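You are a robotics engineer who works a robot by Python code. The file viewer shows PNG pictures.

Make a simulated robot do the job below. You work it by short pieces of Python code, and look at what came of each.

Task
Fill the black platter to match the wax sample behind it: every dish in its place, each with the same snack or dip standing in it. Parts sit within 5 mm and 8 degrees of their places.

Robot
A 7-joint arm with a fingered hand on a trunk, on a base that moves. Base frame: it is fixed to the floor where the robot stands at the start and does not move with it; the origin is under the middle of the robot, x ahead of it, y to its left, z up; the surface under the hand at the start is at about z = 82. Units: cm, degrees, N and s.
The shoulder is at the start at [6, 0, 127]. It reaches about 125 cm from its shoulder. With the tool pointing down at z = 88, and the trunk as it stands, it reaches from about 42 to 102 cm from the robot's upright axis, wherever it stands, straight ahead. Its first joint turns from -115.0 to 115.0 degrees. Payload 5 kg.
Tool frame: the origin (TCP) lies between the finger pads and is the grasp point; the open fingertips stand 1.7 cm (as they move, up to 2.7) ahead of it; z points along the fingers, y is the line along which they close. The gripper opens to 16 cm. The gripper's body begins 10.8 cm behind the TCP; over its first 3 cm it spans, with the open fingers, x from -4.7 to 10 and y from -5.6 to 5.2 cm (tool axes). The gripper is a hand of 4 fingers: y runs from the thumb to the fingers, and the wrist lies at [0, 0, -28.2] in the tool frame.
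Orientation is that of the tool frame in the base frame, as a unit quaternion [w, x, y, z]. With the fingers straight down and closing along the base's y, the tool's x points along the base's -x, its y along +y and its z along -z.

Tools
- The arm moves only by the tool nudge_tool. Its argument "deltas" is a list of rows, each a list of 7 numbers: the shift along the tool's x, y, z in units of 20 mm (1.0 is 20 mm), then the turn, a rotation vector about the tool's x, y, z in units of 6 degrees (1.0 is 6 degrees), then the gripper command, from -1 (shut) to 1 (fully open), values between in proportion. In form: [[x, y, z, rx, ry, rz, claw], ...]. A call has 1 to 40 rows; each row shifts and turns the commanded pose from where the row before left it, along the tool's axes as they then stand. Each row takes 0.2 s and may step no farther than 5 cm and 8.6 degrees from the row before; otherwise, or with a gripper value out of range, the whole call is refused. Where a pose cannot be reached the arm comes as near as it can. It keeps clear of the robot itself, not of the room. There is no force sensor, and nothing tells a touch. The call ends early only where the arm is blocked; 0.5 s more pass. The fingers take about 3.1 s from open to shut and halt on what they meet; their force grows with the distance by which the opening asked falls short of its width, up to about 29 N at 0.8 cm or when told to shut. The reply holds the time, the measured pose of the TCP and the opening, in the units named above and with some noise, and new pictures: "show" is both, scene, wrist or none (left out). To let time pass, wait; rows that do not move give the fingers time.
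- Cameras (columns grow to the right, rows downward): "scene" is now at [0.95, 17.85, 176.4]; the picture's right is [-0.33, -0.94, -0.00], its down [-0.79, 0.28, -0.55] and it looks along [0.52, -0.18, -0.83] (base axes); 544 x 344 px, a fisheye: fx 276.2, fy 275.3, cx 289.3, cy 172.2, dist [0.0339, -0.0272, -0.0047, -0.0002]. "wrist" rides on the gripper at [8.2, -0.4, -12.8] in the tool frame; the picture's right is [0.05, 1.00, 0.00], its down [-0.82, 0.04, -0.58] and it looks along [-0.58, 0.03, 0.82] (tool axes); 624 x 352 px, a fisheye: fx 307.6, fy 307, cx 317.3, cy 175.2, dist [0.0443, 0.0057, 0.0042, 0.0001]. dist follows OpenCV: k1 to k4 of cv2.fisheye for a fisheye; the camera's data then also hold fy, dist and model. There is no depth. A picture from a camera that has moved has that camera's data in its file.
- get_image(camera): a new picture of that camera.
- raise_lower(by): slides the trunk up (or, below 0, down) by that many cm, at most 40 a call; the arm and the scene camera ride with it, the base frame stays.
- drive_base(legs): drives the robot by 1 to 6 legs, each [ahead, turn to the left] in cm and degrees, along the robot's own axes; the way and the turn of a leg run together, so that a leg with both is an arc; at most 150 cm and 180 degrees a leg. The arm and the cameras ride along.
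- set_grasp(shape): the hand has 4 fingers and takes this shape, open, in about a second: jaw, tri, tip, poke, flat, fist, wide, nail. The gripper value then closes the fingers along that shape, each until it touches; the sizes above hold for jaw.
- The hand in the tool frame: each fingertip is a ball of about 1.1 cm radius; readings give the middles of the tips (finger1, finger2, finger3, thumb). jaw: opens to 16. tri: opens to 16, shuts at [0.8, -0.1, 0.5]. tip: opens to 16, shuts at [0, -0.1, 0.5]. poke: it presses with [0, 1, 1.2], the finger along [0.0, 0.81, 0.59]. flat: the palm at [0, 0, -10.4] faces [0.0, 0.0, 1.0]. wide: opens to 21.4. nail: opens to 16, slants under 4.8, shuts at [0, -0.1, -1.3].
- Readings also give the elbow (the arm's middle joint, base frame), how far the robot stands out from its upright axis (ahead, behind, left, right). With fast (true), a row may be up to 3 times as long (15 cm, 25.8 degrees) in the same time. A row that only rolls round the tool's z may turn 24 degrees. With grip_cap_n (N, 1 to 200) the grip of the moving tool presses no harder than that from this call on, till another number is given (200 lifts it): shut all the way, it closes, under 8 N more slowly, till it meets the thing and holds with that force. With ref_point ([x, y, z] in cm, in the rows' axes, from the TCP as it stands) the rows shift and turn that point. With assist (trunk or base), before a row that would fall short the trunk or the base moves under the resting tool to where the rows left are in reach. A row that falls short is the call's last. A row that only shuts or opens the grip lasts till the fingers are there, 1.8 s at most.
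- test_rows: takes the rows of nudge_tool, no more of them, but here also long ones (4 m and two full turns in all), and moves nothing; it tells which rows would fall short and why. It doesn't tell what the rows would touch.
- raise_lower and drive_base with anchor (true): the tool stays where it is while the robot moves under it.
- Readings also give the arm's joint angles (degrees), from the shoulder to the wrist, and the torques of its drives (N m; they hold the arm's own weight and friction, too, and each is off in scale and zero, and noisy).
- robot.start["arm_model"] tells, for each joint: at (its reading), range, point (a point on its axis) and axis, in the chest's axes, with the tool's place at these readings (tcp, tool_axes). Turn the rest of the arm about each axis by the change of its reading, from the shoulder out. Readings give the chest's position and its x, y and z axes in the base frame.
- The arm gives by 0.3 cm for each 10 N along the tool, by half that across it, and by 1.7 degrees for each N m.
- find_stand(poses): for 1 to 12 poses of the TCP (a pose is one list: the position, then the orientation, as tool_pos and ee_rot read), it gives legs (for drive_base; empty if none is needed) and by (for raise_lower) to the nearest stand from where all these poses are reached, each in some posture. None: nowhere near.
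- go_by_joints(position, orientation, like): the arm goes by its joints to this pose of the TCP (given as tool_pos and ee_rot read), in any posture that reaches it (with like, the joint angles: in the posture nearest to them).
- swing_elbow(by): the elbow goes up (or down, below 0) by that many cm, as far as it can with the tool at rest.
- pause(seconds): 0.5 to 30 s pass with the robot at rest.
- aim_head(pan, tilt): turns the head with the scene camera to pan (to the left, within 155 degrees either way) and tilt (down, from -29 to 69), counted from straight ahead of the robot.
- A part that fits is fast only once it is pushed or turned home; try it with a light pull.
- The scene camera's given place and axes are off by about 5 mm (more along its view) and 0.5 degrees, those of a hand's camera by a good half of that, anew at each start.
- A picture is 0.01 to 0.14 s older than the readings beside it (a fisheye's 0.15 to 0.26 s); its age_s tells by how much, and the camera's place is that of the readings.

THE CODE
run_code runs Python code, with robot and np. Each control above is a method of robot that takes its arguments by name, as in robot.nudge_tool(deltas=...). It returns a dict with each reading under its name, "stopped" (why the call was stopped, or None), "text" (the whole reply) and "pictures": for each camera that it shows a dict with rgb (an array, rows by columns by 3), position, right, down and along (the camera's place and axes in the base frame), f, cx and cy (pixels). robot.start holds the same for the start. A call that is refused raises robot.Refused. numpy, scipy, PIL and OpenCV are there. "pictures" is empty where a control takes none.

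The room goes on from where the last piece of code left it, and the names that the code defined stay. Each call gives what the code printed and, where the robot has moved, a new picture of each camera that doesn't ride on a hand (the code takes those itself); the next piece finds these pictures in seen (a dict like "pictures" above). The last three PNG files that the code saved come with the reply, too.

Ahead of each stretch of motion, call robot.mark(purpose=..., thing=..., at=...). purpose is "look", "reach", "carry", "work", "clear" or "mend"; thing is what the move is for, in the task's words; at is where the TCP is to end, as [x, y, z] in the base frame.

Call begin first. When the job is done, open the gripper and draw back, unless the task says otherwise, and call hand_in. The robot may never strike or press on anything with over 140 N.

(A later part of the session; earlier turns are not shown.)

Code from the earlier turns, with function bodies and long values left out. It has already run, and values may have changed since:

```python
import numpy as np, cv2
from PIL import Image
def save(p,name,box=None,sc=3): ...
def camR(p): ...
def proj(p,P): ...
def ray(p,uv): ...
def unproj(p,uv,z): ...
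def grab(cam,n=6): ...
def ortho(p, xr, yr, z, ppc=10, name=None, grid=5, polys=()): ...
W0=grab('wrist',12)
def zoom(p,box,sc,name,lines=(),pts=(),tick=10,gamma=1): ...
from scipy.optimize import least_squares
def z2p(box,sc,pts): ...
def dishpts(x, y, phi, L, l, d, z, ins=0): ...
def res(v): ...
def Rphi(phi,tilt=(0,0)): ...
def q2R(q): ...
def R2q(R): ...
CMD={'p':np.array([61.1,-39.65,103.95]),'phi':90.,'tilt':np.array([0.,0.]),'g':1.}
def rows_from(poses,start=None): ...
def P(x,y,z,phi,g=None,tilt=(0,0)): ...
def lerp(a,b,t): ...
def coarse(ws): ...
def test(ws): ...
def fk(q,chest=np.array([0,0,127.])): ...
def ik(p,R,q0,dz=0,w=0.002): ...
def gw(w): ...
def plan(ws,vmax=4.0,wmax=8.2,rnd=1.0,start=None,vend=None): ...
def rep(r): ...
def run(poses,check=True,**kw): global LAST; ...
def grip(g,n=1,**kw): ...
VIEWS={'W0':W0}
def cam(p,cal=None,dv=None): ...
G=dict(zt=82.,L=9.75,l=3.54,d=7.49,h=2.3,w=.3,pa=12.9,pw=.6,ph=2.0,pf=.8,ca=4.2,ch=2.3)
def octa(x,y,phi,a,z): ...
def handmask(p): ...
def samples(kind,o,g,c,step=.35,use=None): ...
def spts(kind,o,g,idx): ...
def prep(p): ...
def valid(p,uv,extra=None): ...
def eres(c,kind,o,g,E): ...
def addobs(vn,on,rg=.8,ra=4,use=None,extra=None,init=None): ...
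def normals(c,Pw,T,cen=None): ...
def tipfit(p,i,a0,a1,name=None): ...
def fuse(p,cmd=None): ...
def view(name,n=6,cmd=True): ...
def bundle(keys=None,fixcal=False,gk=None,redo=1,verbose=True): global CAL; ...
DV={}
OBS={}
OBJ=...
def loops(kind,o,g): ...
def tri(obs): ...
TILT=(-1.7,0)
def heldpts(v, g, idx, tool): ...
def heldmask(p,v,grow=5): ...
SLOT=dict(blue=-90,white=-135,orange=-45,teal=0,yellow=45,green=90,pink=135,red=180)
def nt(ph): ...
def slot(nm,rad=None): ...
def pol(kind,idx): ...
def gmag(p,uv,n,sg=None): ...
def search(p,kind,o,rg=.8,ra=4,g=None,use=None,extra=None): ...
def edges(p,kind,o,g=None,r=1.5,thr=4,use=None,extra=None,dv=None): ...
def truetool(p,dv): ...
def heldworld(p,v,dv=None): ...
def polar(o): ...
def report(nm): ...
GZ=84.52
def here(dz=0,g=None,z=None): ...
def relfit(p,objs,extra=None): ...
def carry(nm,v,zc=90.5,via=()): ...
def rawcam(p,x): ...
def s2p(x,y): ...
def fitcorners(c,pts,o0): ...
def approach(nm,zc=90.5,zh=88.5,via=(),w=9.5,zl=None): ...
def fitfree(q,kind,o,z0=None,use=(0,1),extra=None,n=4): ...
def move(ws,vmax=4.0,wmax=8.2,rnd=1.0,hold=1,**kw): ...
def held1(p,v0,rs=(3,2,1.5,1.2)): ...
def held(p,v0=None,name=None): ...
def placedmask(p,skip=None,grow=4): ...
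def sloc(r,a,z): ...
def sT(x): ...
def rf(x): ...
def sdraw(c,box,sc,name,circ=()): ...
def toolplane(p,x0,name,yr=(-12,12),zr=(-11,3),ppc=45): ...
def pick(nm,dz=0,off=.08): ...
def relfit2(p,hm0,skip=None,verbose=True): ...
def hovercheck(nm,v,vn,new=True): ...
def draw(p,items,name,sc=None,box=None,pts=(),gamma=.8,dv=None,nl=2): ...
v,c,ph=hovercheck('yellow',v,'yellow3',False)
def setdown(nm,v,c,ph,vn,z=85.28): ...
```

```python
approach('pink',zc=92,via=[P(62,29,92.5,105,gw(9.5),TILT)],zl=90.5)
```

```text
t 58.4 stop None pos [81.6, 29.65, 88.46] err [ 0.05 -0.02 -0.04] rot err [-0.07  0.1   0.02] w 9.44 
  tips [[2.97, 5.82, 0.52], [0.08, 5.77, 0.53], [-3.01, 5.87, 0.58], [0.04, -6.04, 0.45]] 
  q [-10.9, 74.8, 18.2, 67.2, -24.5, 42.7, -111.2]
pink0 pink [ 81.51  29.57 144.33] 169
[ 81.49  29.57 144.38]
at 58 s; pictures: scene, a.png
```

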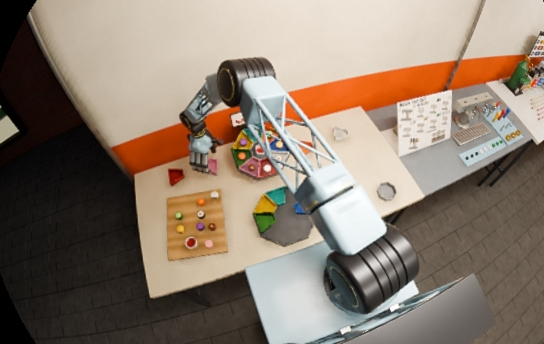

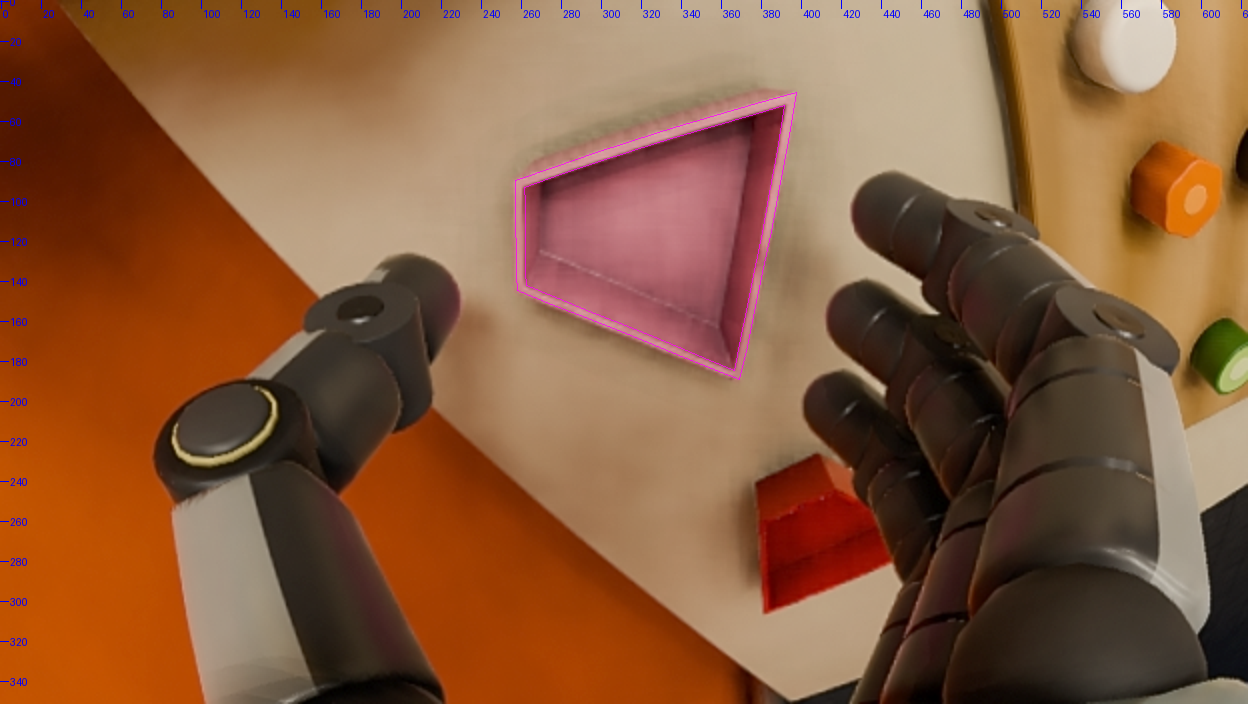

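```python
v=pick('pink',-.04)
r=carry('pink',v,91.5,via=[P(62,28,92,140,-1,TILT)]); v,c,ph=hovercheck('pink',v,'pink3')
```

```text
t 59.9 stop None pos [81.48, 29.71, 84.34] err [ 0.05  0.09 -0.14] rot err [-0.24  0.16  0.04] w 9.44 
  tips [[2.97, 5.82, 0.52], [0.08, 5.77, 0.53], [-3.01, 5.87, 0.58], [0.04, -6.04, 0.45]] 
  q [-11.7, 78.6, 17.5, 64.3, -24.5, 41.6, -109.9]
held: along,across,up [-0.11  0.2   0.16] roll,pitch,yaw [-0.39 -0.03 -0.01] n 199 med 0.17
t 61.7 stop None pos [81.49, 29.71, 84.31] err [ 0.06  0.09 -0.17] rot err [-0.34  0.11  0.04] w 6.97 
  tips [[2.96, 4.44, 0.57], [0.04, 4.34, 0.57], [-2.97, 4.37, 0.58], [-0.02, -4.85, 0.42]] 
  q [-11.7, 78.6, 17.4, 64.3, -24.5, 41.6, -109.9]
held: along,across,up [-0.16  0.22  0.14] roll,pitch,yaw [-0.32  0.1  -0.06] n 193 med 0.19
t 65.8 stop None pos [40.23, 10.25, 87.6] err [ 0.02  0.13 -0.3 ] rot err [-0.47  0.06 -0.06] w 6.94 
  tips [[2.96, 4.44, 0.57], [0.04, 4.34, 0.57], [-2.97, 4.37, 0.58], [-0.02, -4.85, 0.42]] 
  q [-22.5, 59.0, -6.3, 137.4, -23.4, -16.5, -95.3]
held: along,across,up [-0.15  0.21  0.16] roll,pitch,yaw [-0.54  0.57 -0.11] n 182 med 0.2
dv [ 0.09  0.11  0.05  0.   -0.06  0.03] [329, 330, 197, 214, 329] {'plat': (81, 0.16), 'blueP': (103, 0.22), 'greenP': (54, 0.32), 'tealP': (60, 0.26), 'yellowP': (52, 0.19)}
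off: out 0.05 side -0.08 turn -0.11 top z 87.75 (cmd 87.90)
at 66 s; pictures: scene, b.png
```

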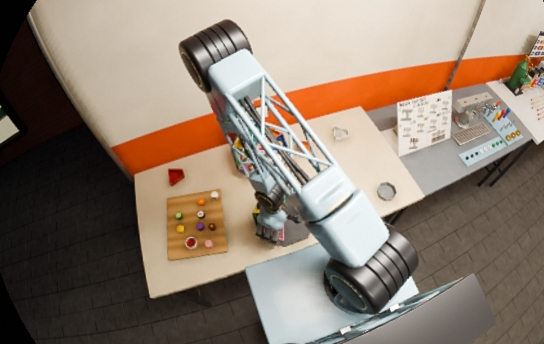

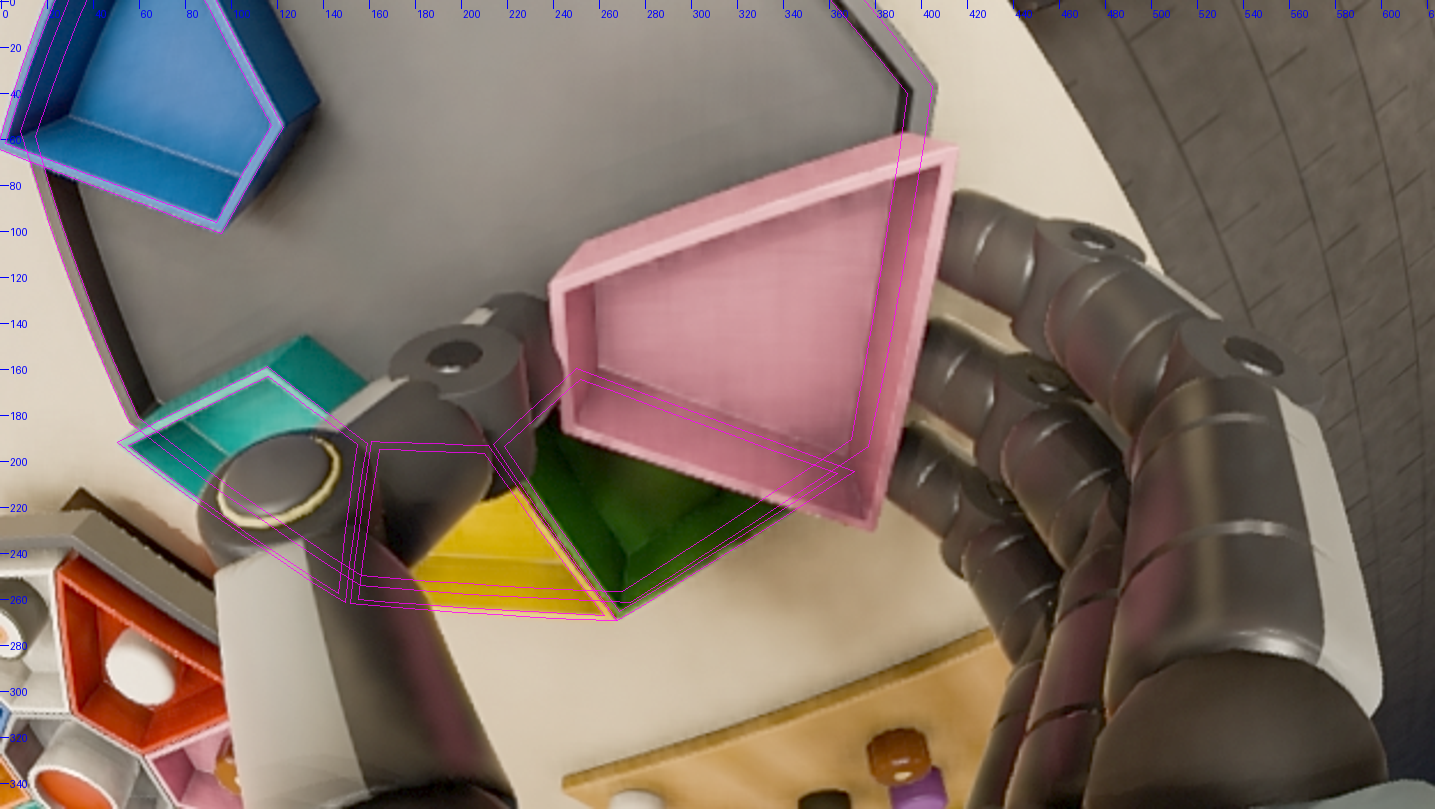

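```python
setdown('pink',v,c,ph,'pink4',z=85.38)
o=OBJ['red'][1]; s=slot('red')
print(test([here(z=91),P(62,35,92.5,110,None,TILT),P(o[0],o[1],91,o[2],None,TILT),P(o[0],o[1],84.5,o[2],None,TILT),P(o[0],o[1],91,o[2],None,TILT),P(60,31,92,130,None,TILT),P(s[0],s[1],91,s[2],None,TILT),P(s[0],s[1],85.3,s[2],None,TILT)]))
```

```text
t 66.9 stop None pos [40.2, 9.95, 85.68] err [ 0.01 -0.1   0.3 ] rot err [-0.11  0.09 -0.14] w 6.95 
  tips [[2.96, 4.44, 0.57], [0.04, 4.34, 0.57], [-2.97, 4.37, 0.58], [-0.02, -4.85, 0.42]] 
  q [-22.3, 62.0, -6.4, 135.9, -23.5, -18.2, -95.3]
t 68.3 stop None pos [40.28, 9.91, 85.39] err [ 0.09 -0.14  0.01] rot err [-0.37  0.1  -0.13] w 9.18 
  tips [[2.97, 5.53, 0.59], [-0.02, 5.71, 0.68], [-2.93, 5.66, 0.57], [0.0, -5.92, 0.4]] 
  q [-22.7, 62.4, -6.7, 135.8, -23.2, -18.4, -95.3]
held: along,across,up [-0.36  0.21  0.03] roll,pitch,yaw [-0.14 -0.13 -0.71] n 200 med 0.2
dv [ 0.06  0.15  0.03  0.02 -0.09  0.12] [200, 315, 241, 226, 305] {'plat': (67, 0.22), 'blueP': (70, 0.46), 'greenP': (86, 0.32), 'tealP': (53, 0.11), 'yellowP': (58, 0.26)}
top z 85.2
pink radius 8.06 side 0.13 turn -0.7
every row is in reach
at 68 s; pictures: scene, b.png
```

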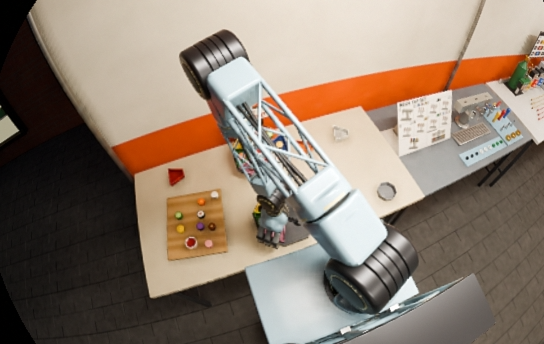

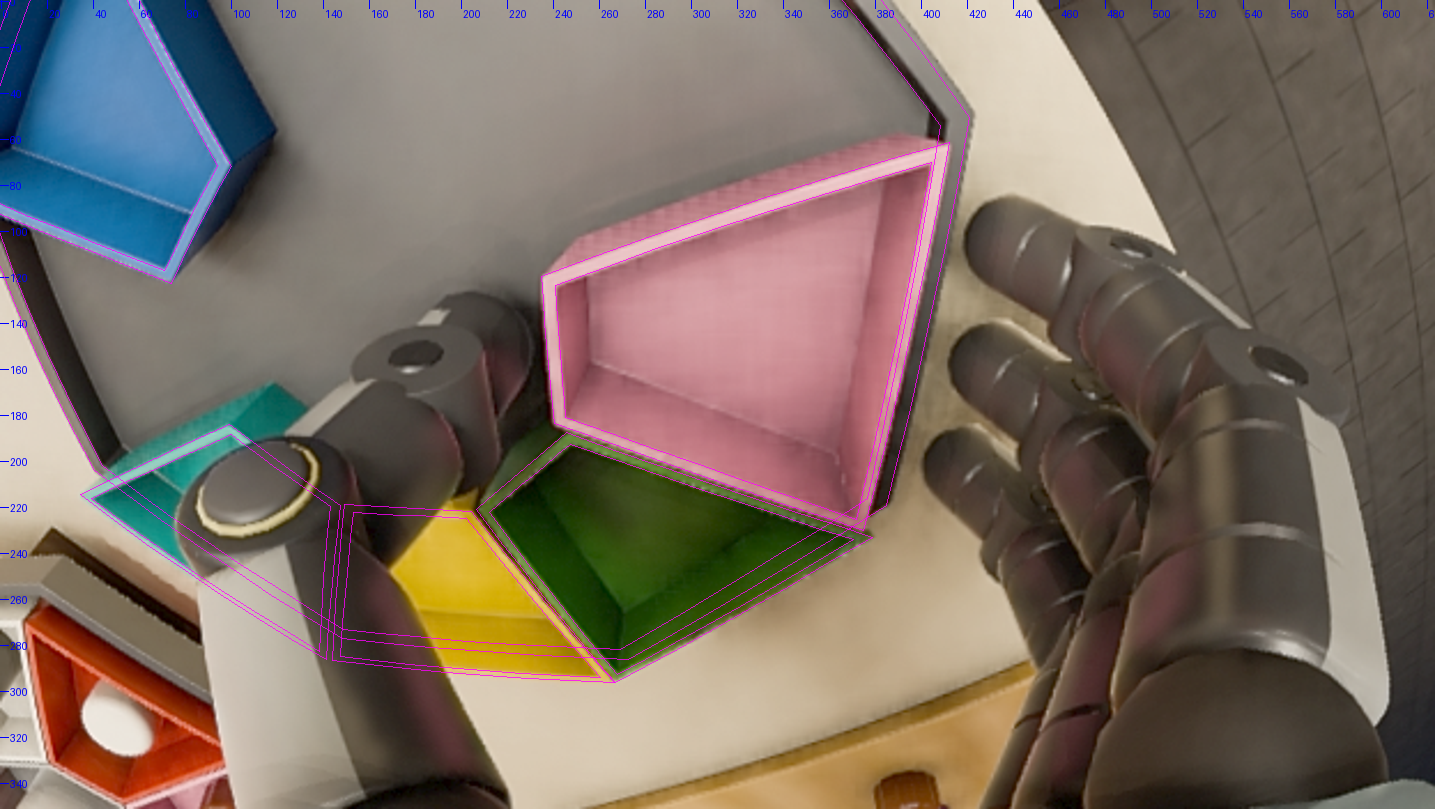

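```python
s=slot('pink'); n,t=nt(s[2]); tg=CMD['p'][:2]+.8*n-.05*t
robot.mark(purpose='work',thing='pink dish',at=[*tg,CMD['p'][2]])
move([P(*tg,CMD['p'][2],CMD['phi'],None,TILT)],vmax=.4)
def measure(nm,vn,v0=None):
    p=view(vn,4,cmd=False); v2=held(p,v0); hm=heldmask(p,v2,4); dv,Es=relfit2(p,hm,skip=nm+'P'); DV[vn]=dv
    for k in list(OBS):
        if k[1]==nm+'P': del OBS[k]
    for o in Es: OBS[vn,o]=Es[o]
    s=slot(nm); c2,ph2=heldworld(p,v2,dv); OBJ[nm+'P']=['dishP',np.r_[c2[:2],s[2]+(ph2-s[2]+180)%360-180]]
    OBS[vn,nm+'P']=dict(edges(p,'dishP',OBJ[nm+'P'][1],r=2,dv=dv,use=(0,1)),use=(0,1),extra=None); print('top z',c2[2].round(2)); report(nm)
    draw(p,[OBJ['plat']]+[OBJ[k] for k in OBJ if k.endswith('P')],'b.png',box=(0,0,624,352),gamma=.6,dv=dv,sc=2.3)
measure('pink','pink5',[-.8,.2,0,0,0,0])
```

```text
t 69.8 stop None pos [39.59, 10.63, 85.27] err [-0.05 -0.   -0.11] rot err [-0.58  0.01 -0.13] w 9.1 
  tips [[2.97, 5.53, 0.59], [-0.02, 5.62, 0.73], [-3.02, 5.59, 0.69], [0.07, -5.84, 0.39]] 
  q [-24.0, 62.6, -6.7, 136.1, -22.3, -18.8, -94.9]
held: along,across,up [-0.79  0.26  0.01] roll,pitch,yaw [-0.56 -0.33  0.01] n 202 med 0.2
dv [ 0.09  0.03  0.04 -0.09 -0.01  0.08] [315, 316, 316, 322, 313] {'plat': (59, 0.27), 'blueP': (66, 0.2), 'greenP': (110, 0.28), 'tealP': (59, 0.1), 'yellowP': (53, 0.18)}
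top z 85.19
pink radius 8.38 side 0.09 turn 0.0
at 70 s; pictures: scene, b.png
```

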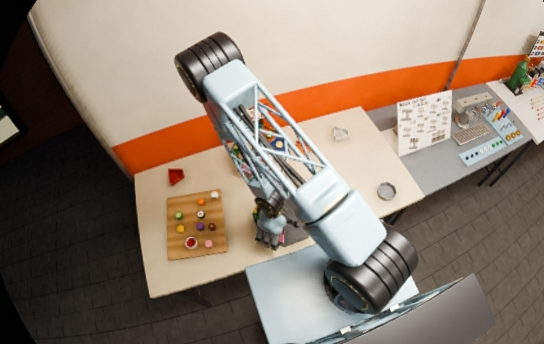

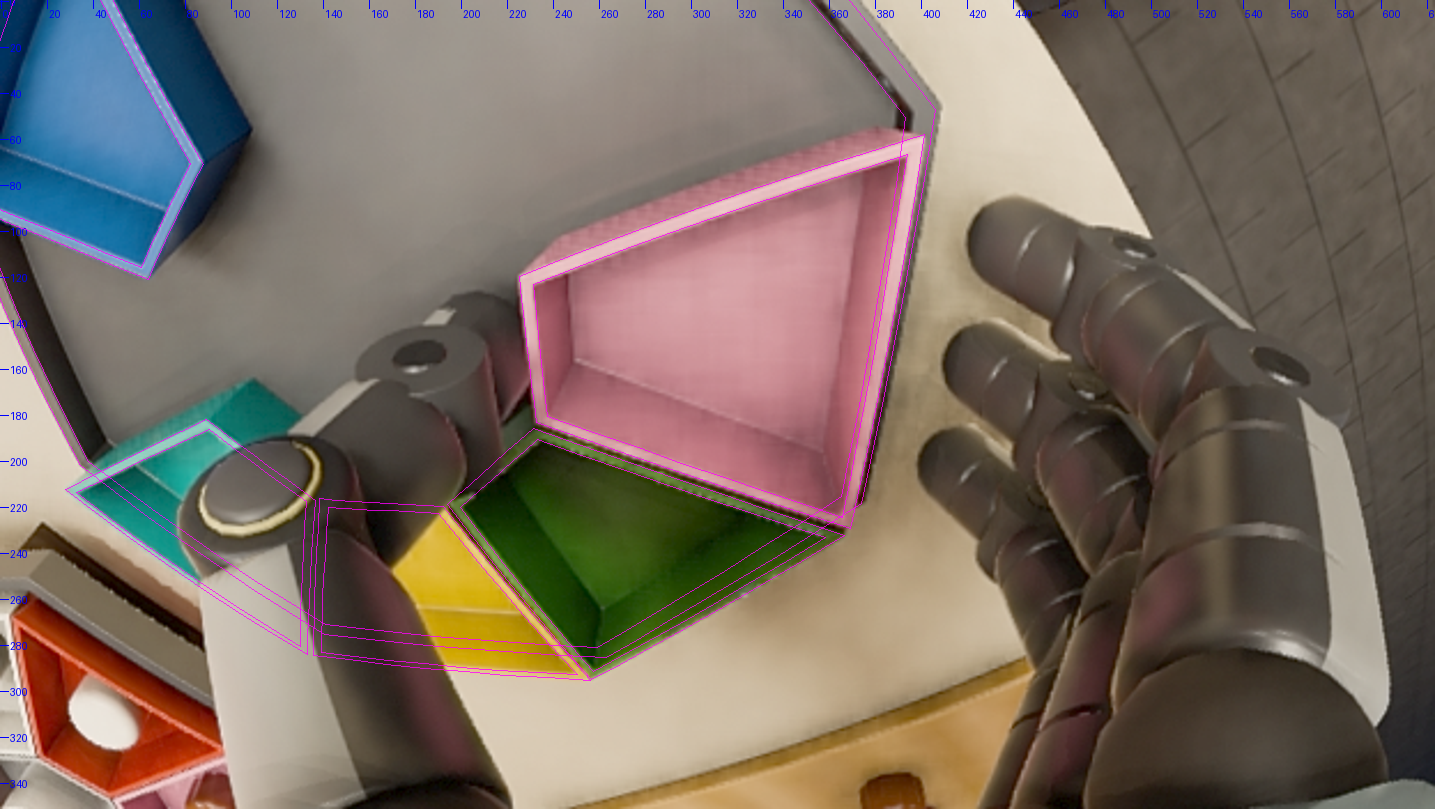

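```python
def approach(nm,zc=90.5,zh=88.5,via=(),w=9.5,zl=None,pre=(),off=.08):
    o=OBJ[nm][1]; n,t=nt(o[2]); gp=o[:2]+off*n
    robot.mark(purpose='reach',thing=nm+' dish',at=[*gp,GZ])
    up=here(z=zl or zc-.5)
    if pre: up['p'][:2]=pre[-1]['p'][:2]
    move(list(pre)+[up]+list(via)+[P(*gp,zc,o[2],gw(w),TILT),P(*gp,zh,o[2],gw(w),TILT)],rnd=1.4 if not pre else .8)
    p=view(nm+'0',4,cmd=False); o=addobs(nm+'0',nm,rg=1.,ra=6); OBJ[nm][1]=o
    E=OBS[nm+'0',nm]; f=least_squares(lambda x:eres(cam(p),'dish',x,G,E),o,loss='cauchy',f_scale=.4); OBJ[nm][1]=f.x; print(f.x.round(2))
    draw(p,[OBJ[nm]],'a.png',box=(0,0,624,352),sc=2)
tg=CMD['p'][:2]-.45*n
approach('red',zc=91.5,via=[P(60,32,92.5,112,gw(9.5),TILT)],zl=90.5,pre=[P(*tg,CMD['p'][2]+.25,CMD['phi'],None,TILT)])
```

```text
t 74.0 stop None pos [81.88, 47.11, 88.41] err [-0.13 -0.21 -0.09] rot err [-0.1   0.09  0.05] w 9.44 
  tips [[2.96, 5.86, 0.62], [-0.04, 5.81, 0.72], [-3.01, 5.79, 0.67], [0.05, -6.04, 0.39]] 
  q [-30.4, 82.3, 2.5, 45.9, -1.2, 51.2, -59.9]
red0 red [81.85 46.91 91.74] 170
[81.88 46.87 91.84]
at 74 s; pictures: scene, a.png
```

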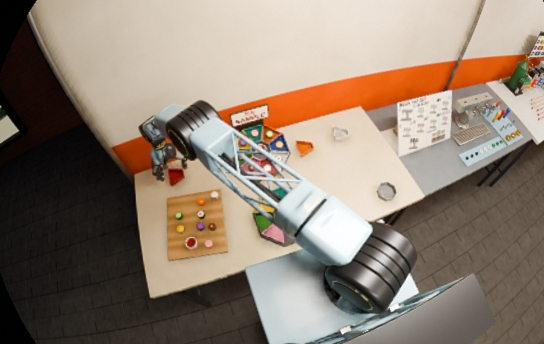

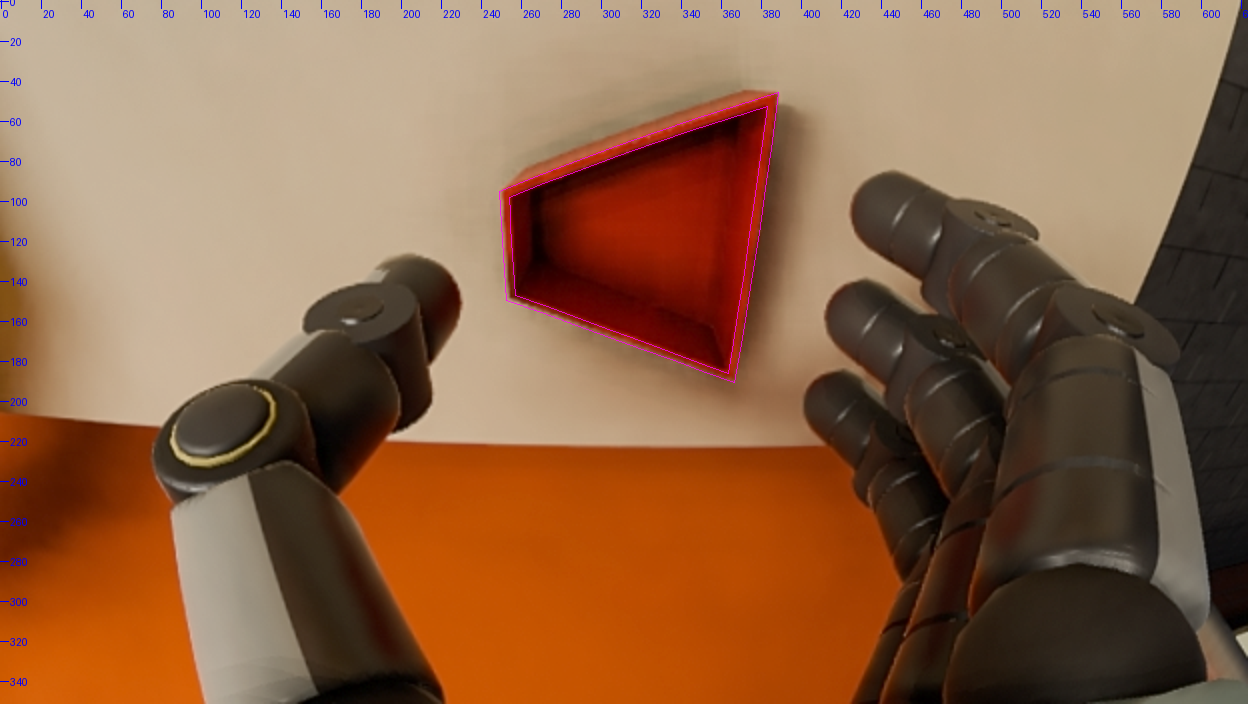

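```python
v=pick('red',0.02)
RAD=8.37
r=carry('red',v,91.5,via=[P(60,31,92.5,130,-1,TILT)]); v,c,ph=hovercheck('red',v,'red3')
```

```text
t 75.3 stop None pos [81.83, 46.77, 84.45] err [-0.05 -0.18 -0.09] rot err [ 0.02  0.2  -0.01] w 9.44 
  tips [[2.96, 5.86, 0.62], [-0.04, 5.81, 0.72], [-3.01, 5.79, 0.67], [0.05, -6.04, 0.39]] 
  q [-30.2, 86.3, 2.8, 42.4, -1.5, 50.6, -60.6]
held: along,across,up [ 0.05 -0.19  0.11] roll,pitch,yaw [ 0.22 -0.53 -0.04] n 179 med 0.2
t 77.2 stop None pos [81.84, 46.77, 84.44] err [-0.04 -0.18 -0.1 ] rot err [ 0.02  0.2  -0.01] w 6.98 
  tips [[3.02, 4.49, 0.6], [0.02, 4.47, 0.58], [-3.01, 4.45, 0.6], [0.03, -4.92, 0.32]] 
  q [-30.2, 86.3, 2.7, 42.4, -1.5, 50.6, -60.5]
held: along,across,up [-0.12 -0.14  0.1 ] roll,pitch,yaw [ 0.13 -0.42  0.37] n 167 med 0.22
t 81.9 stop None pos [37.76, 3.52, 88.03] err [-0.02 -0.22  0.13] rot err [-0.47  0.08 -0.1 ] w 6.95 
  tips [[2.99, 4.38, 0.63], [-0.03, 4.36, 0.62], [-3.01, 4.45, 0.6], [0.03, -4.92, 0.32]] 
  q [-27.1, 62.3, -18.4, 141.3, -40.0, -25.9, -126.6]
held: along,across,up [-0.13 -0.11  0.1 ] roll,pitch,yaw [ 0.04  0.19 -0.15] n 182 med 0.2
dv [ 0.07  0.11 -0.02 -0.06 -0.12  0.12] [391, 365, 261, 188, 392] {'plat': (45, 0.14), 'blueP': (51, 0.32), 'greenP': (58, 0.29), 'tealP': (131, 0.27), 'yellowP': (53, 0.17), 'pinkP': (74, 0.2)}
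off: out -0.07 side 0.21 turn -0.48 top z 87.90 (cmd 87.90)
at 82 s; pictures: scene, b.png
```

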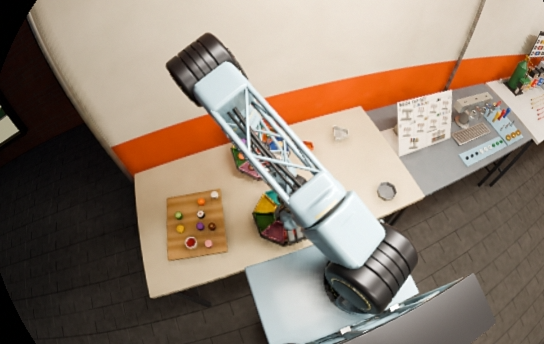

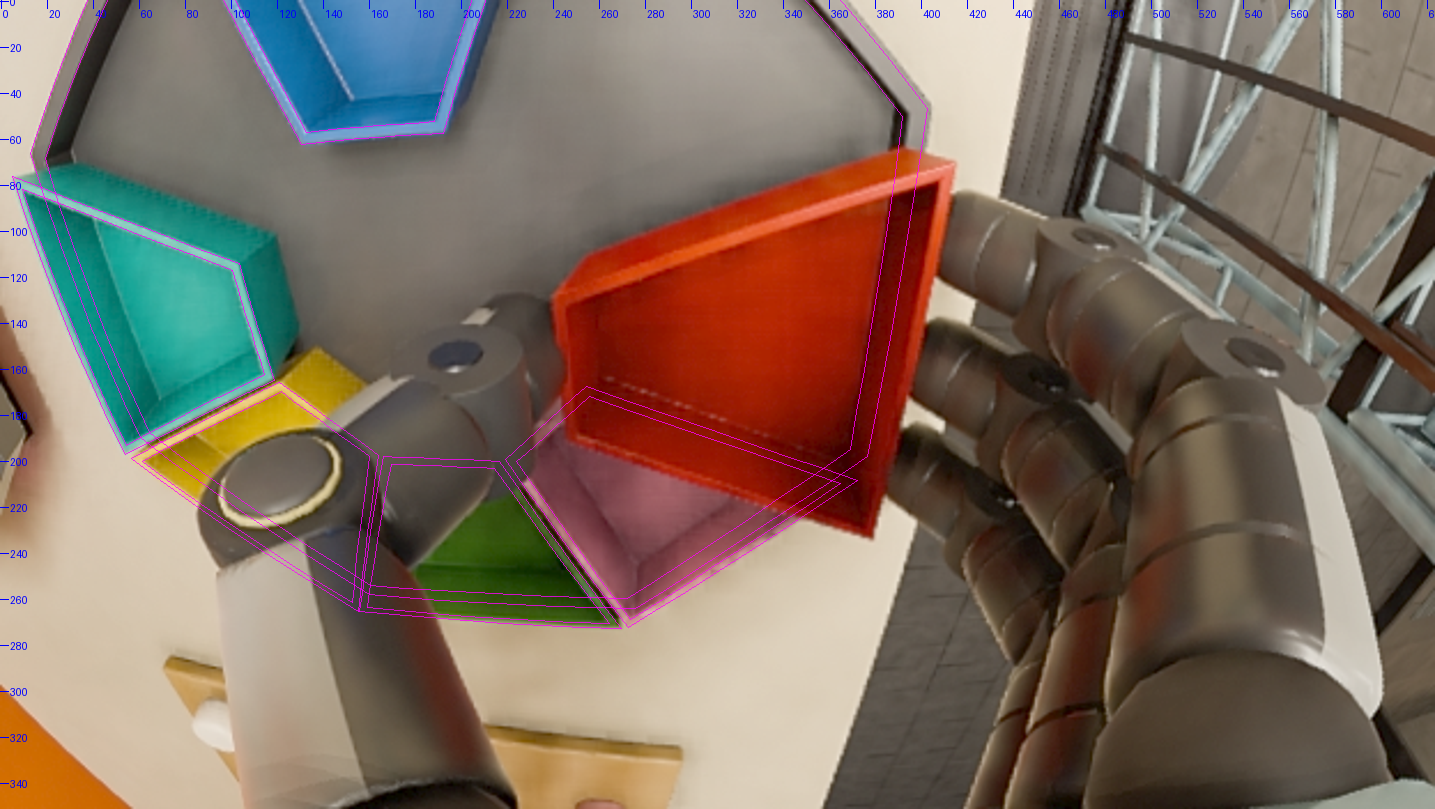

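```python
def setdown(nm,v,c,ph,vn,z=85.28,side=0):
    s=slot(nm); d=s[:2]+side*nt(s[2])[1]-c[:2]
    tg=CMD['p'][:2]+d*.8; ph2=CMD['phi']+((s[2]-ph+180)%360-180)*.6
    ws=[P(*tg,z,ph2,-1,TILT)]
    if CMD['p'][2]>87.5: ws=[P(*tg,87.4,ph2,-1,TILT)]+ws
    move(ws,vmax=1.0,hold=1,rnd=.5)
    robot.mark(purpose='clear',thing=nm+' dish',at=[*tg,90])
    grip(gw(9.0)); measure(nm,vn,v)
setdown('red',v,c,ph,'red4',z=85.25)
```

```text
t 83.2 stop None pos [37.71, 3.75, 85.47] err [-0.01 -0.16  0.22] rot err [0.02 0.25 0.09] w 6.99 
  tips [[2.99, 4.38, 0.63], [-0.03, 4.36, 0.62], [-3.03, 4.36, 0.56], [0.03, -4.92, 0.32]] 
  q [-27.6, 66.1, -18.2, 139.5, -38.9, -28.2, -127.1]
t 84.6 stop None pos [37.7, 3.75, 85.37] err [-0.02 -0.16  0.12] rot err [ 0.03 -0.08  0.01] w 9.11 
  tips [[3.04, 5.63, 0.56], [-0.01, 5.66, 0.61], [-2.92, 5.71, 0.55], [0.02, -5.79, 0.35]] 
  q [-27.8, 66.3, -18.4, 139.5, -38.6, -28.6, -127.2]
held: along,across,up [-0.14 -0.1   0.04] roll,pitch,yaw [ 0.65 -0.28  0.02] n 160 med 0.19
dv [ 0.11  0.14 -0.09 -0.07 -0.21  0.06] [170, 202, 250, 165, 402] {'plat': (21, 0.35), 'blueP': (51, 0.36), 'greenP': (56, 0.11), 'tealP': (108, 0.28), 'yellowP': (54, 0.15), 'pinkP': (126, 0.2)}
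top z 85.19
red radius 8.40 side 0.07 turn 0.1
at 85 s; pictures: scene, b.png
```

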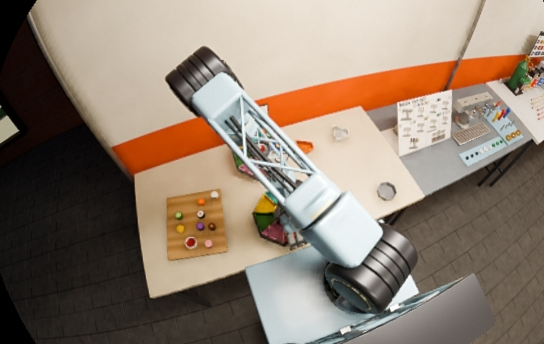

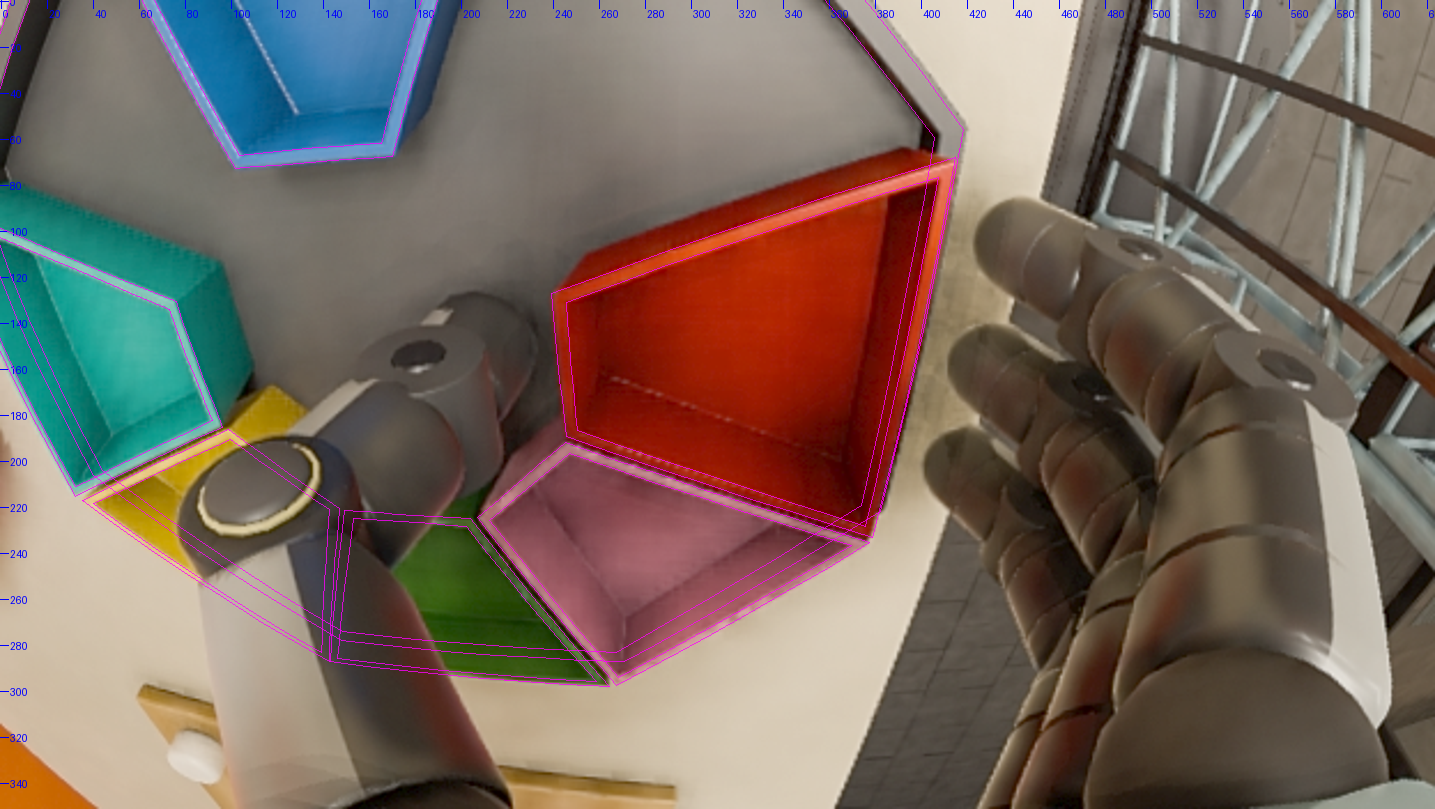

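```python
for vn in('W0','g4','g3'):
    try: print(vn,search(VIEWS[vn],'dish',OBJ['orange'][1],.6,4).round(2))
    except Exception as e: print(vn,e)
I=Image.new('RGB',(1300,600)); I.paste(draw(W0,[OBJ['orange']],None,box=(430,145,500,210),sc=8,dv=DV['W0'],nl=3),(0,0)); I.paste(draw(VIEWS['g3'],[OBJ['orange']],None,box=(50,290,130,352),sc=8,dv=DV['g3'],nl=3),(600,0)); I.save('a.png')
```

```text
W0 [ 76.91 -16.88  81.82]
g4 [ 77.41 -17.12  83.42]
g3 [ 76.64 -16.63  84.42]
at 85 s; pictures: a.png
```

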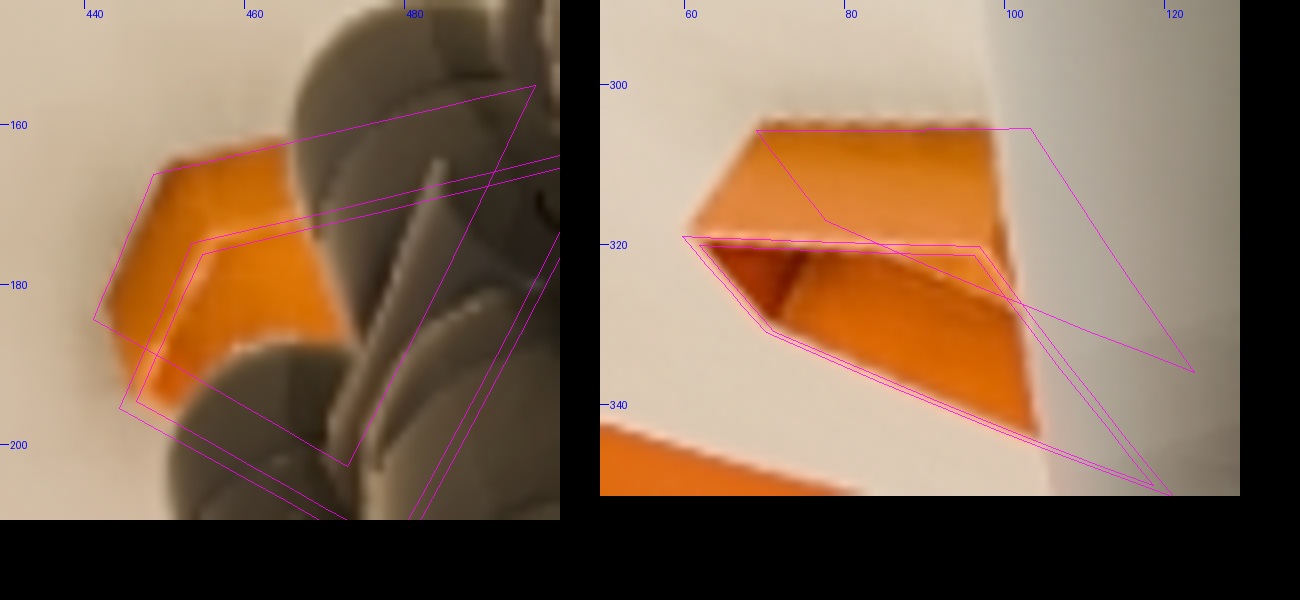

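```python
OBJ['orange'][1]=np.array([76.8,-16.8,84.5])
approach('orange',zc=91,zh=88.8,via=[P(56,-18.5,91.5,105,gw(9.0),TILT),P(66,-18.5,91.5,84.5,gw(9.0),TILT)],zl=90,w=9.0,off=-.4)
```

```text
t 88.9 stop None pos [76.91, -17.15, 88.87] err [0.15 0.05 0.07] rot err [-0.09  0.08  0.11] w 9.05 
  tips [[3.04, 5.63, 0.56], [-0.01, 5.66, 0.61], [-2.88, 5.62, 0.58], [0.02, -5.79, 0.35]] 
  q [23.0, 66.7, 12.9, 85.8, -20.9, 30.1, -84.0]
orange0 orange [ 76.94 -16.89  84.5 ] 169
[ 76.98 -16.87  84.28]
at 89 s; pictures: scene, a.png
```

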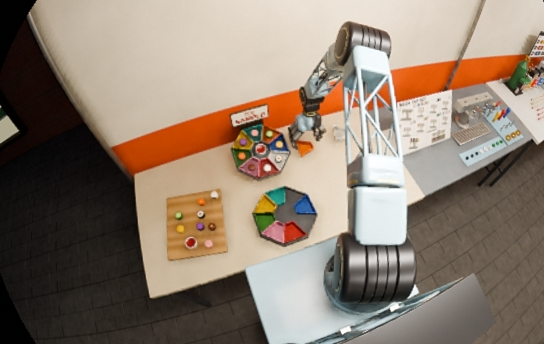

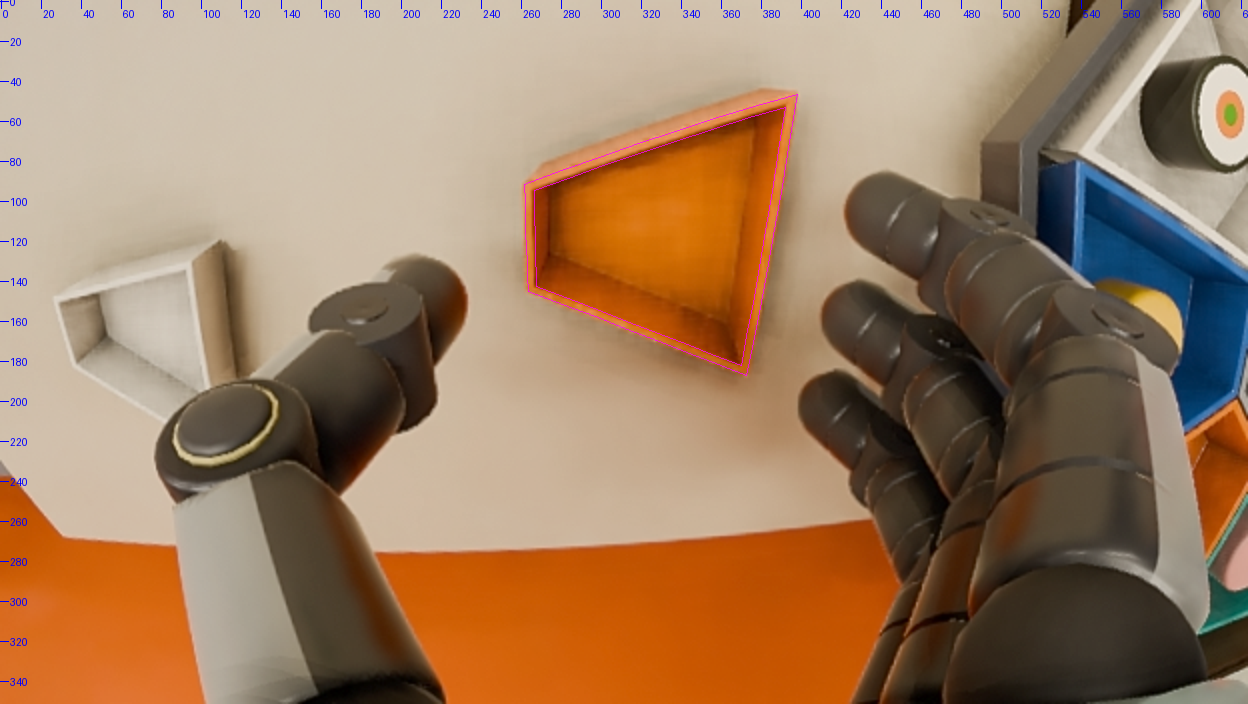

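```python
sdraw(cam(VIEWS['orange0']),(470,0,624,352),3,'c.png')
v=pick('orange',-.03,off=-.15)
r=carry('orange',v,91,via=[P(66,-19,91.5,50,-1,TILT),P(56,-11,91.5,-10,-1,TILT)]); v,c,ph=hovercheck('orange',v,'orange3')
```

```text
t 90.1 stop None pos [77.03, -17.11, 84.54] err [ 0.07 -0.09  0.05] rot err [-0.1  -0.03  0.33] w 9.05 
  tips [[3.04, 5.63, 0.56], [-0.01, 5.66, 0.61], [-2.88, 5.62, 0.58], [0.02, -5.79, 0.35]] 
  q [22.4, 71.2, 12.3, 82.7, -21.4, 28.6, -83.9]
held: along,across,up [ 0.24  0.32 -0.07] roll,pitch,yaw [ 0.07 -0.38 -0.2 ] n 172 med 0.2
t 91.7 stop None pos [77.01, -17.12, 84.53] err [ 0.05 -0.1   0.04] rot err [-0.1  -0.03  0.33] w 6.98 
  tips [[3.01, 4.5, 0.68], [0.03, 4.5, 0.64], [-3.03, 4.65, 0.66], [0.01, -4.85, 0.35]] 
  q [22.4, 71.2, 12.3, 82.8, -21.4, 28.5, -83.8]
held: along,across,up [-0.13  0.22  0.  ] roll,pitch,yaw [ 0.27 -0.42  0.59] n 165 med 0.21
t 96.4 stop None pos [52.4, -1.89, 87.97] err [ 0.08 -0.1   0.07] rot err [-0.29 -0.02  0.31] w 6.97 
  tips [[3.01, 4.5, 0.68], [0.03, 4.5, 0.64], [-3.03, 4.65, 0.66], [0.01, -4.85, 0.35]] 
  q [4.6, 57.4, 3.3, 126.3, 40.1, -6.5, 0.4]
held: along,across,up [-0.05  0.18  0.03] roll,pitch,yaw [ 0.07 -0.03  0.64] n 167 med 0.12
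dv [ 0.14  0.12 -0.    0.02 -0.05 -0.01] [486, 487, 485, 224, 485] {'plat': (55, 0.2), 'blueP': (64, 0.12), 'greenP': (98, 0.3), 'tealP': (63, 0.35), 'yellowP': (44, 0.17), 'pinkP': (134, 0.11), 'redP': (59, 0.26)}
off: out 0.22 side 0.04 turn 0.51 top z 87.90 (cmd 87.90)
at 96 s; pictures: scene, c.png, b.png
```

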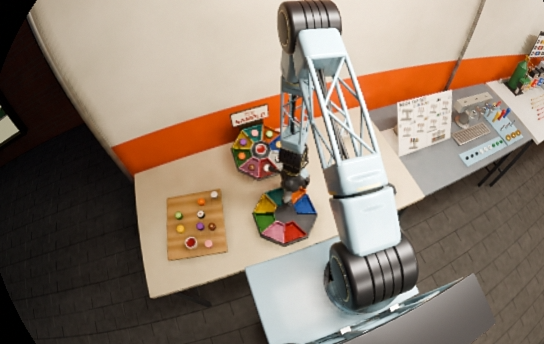

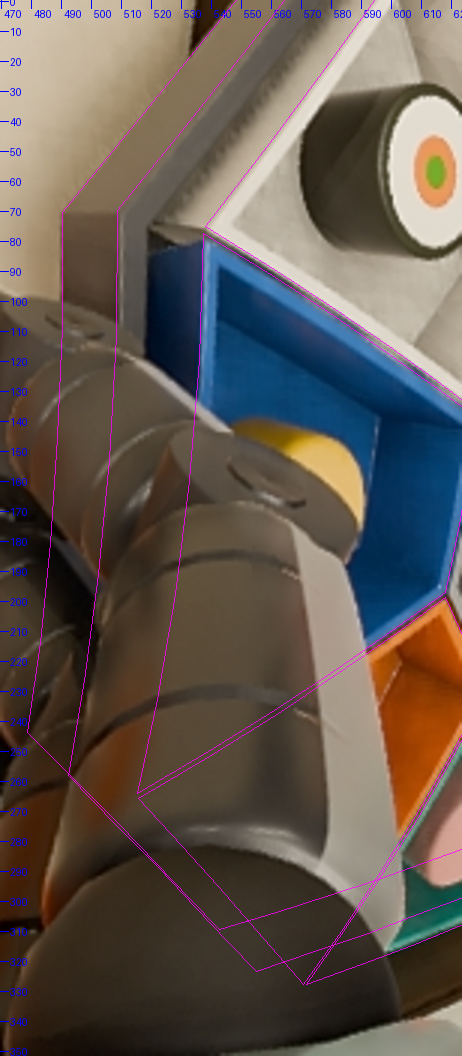

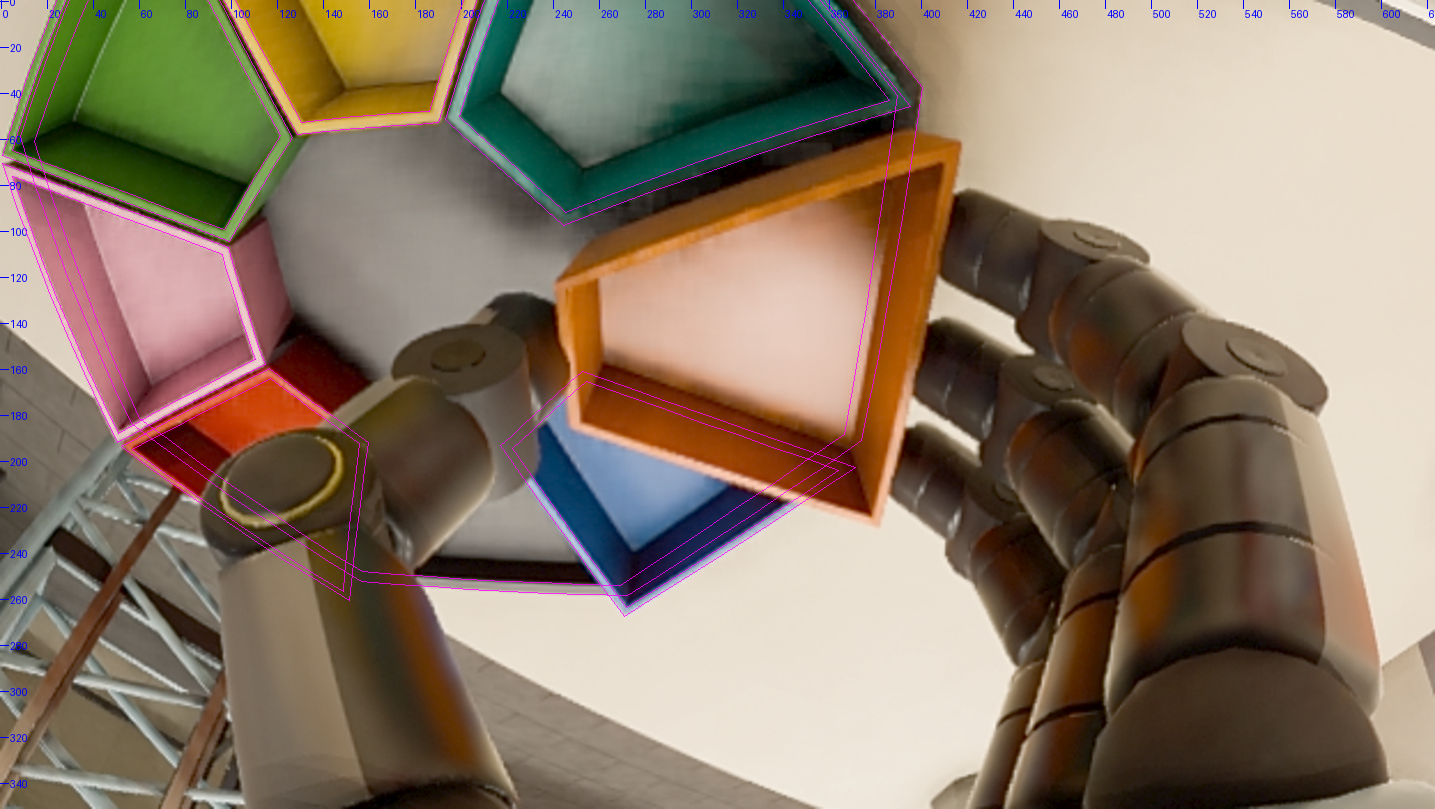

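```python
setdown('orange',v,c,ph,'orange4',z=85.27,side=.02)
keys=[k for k in OBS if k[1].endswith('P') or k[1]=='plat']
bundle(keys,fixcal=True,gk=['pf','ph','pa'],redo=0,verbose=False)
print(OBJ['plat'],G['pf'],G['ph'],G['pa'])
for nm in SLOT:
    if nm+'P' in OBJ: report(nm)
```

```text
t 97.7 stop None pos [52.24, -1.72, 85.32] err [ 0.06 -0.03  0.05] rot err [-0.5  -0.11  0.26] w 6.97 
  tips [[3.01, 4.5, 0.68], [0.03, 4.5, 0.64], [-3.03, 4.65, 0.66], [0.01, -4.85, 0.35]] 
  q [5.8, 60.8, 4.7, 124.7, 39.5, -8.8, 0.9]
t 99.1 stop None pos [52.24, -1.86, 85.19] err [ 0.06 -0.17 -0.08] rot err [-0.18  0.03  0.26] w 8.93 
  tips [[2.91, 5.59, 0.62], [-0.01, 5.57, 0.56], [-3.02, 5.66, 0.69], [0.04, -5.76, 0.36]] 
  q [6.0, 60.9, 4.7, 124.6, 39.4, -8.7, 0.9]
held: along,across,up [-0.07  0.22  0.09] roll,pitch,yaw [0.13 0.31 0.54] n 175 med 0.1
dv [ 0.03  0.22  0.01 -0.01 -0.05  0.02] [444, 441, 422, 189, 444] {'plat': (47, 0.43), 'blueP': (112, 0.17), 'greenP': (58, 0.49), 'tealP': (32, 0.55), 'yellowP': (52, 0.19), 'pinkP': (113, 0.09), 'redP': (57, 0.32)}
top z 85.18
orange radius 8.48 side 0.01 turn 0.0
['plat', array([46.23339786,  4.16919909,  1.97348228])] 0.8652480224781778 1.8985096299756066 12.7595768667519
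blue radius 8.54 side 0.10 turn 0.2
orange radius 8.49 side -0.01 turn -0.1
teal radius 8.44 side -0.03 turn -0.4
yellow radius 8.28 side -0.03 turn 0.2
green radius 8.29 side -0.00 turn -0.6
pink radius 8.38 side 0.04 turn -0.2
red radius 8.39 side 0.01 turn -0.2
at 99 s; pictures: scene, b.png
```

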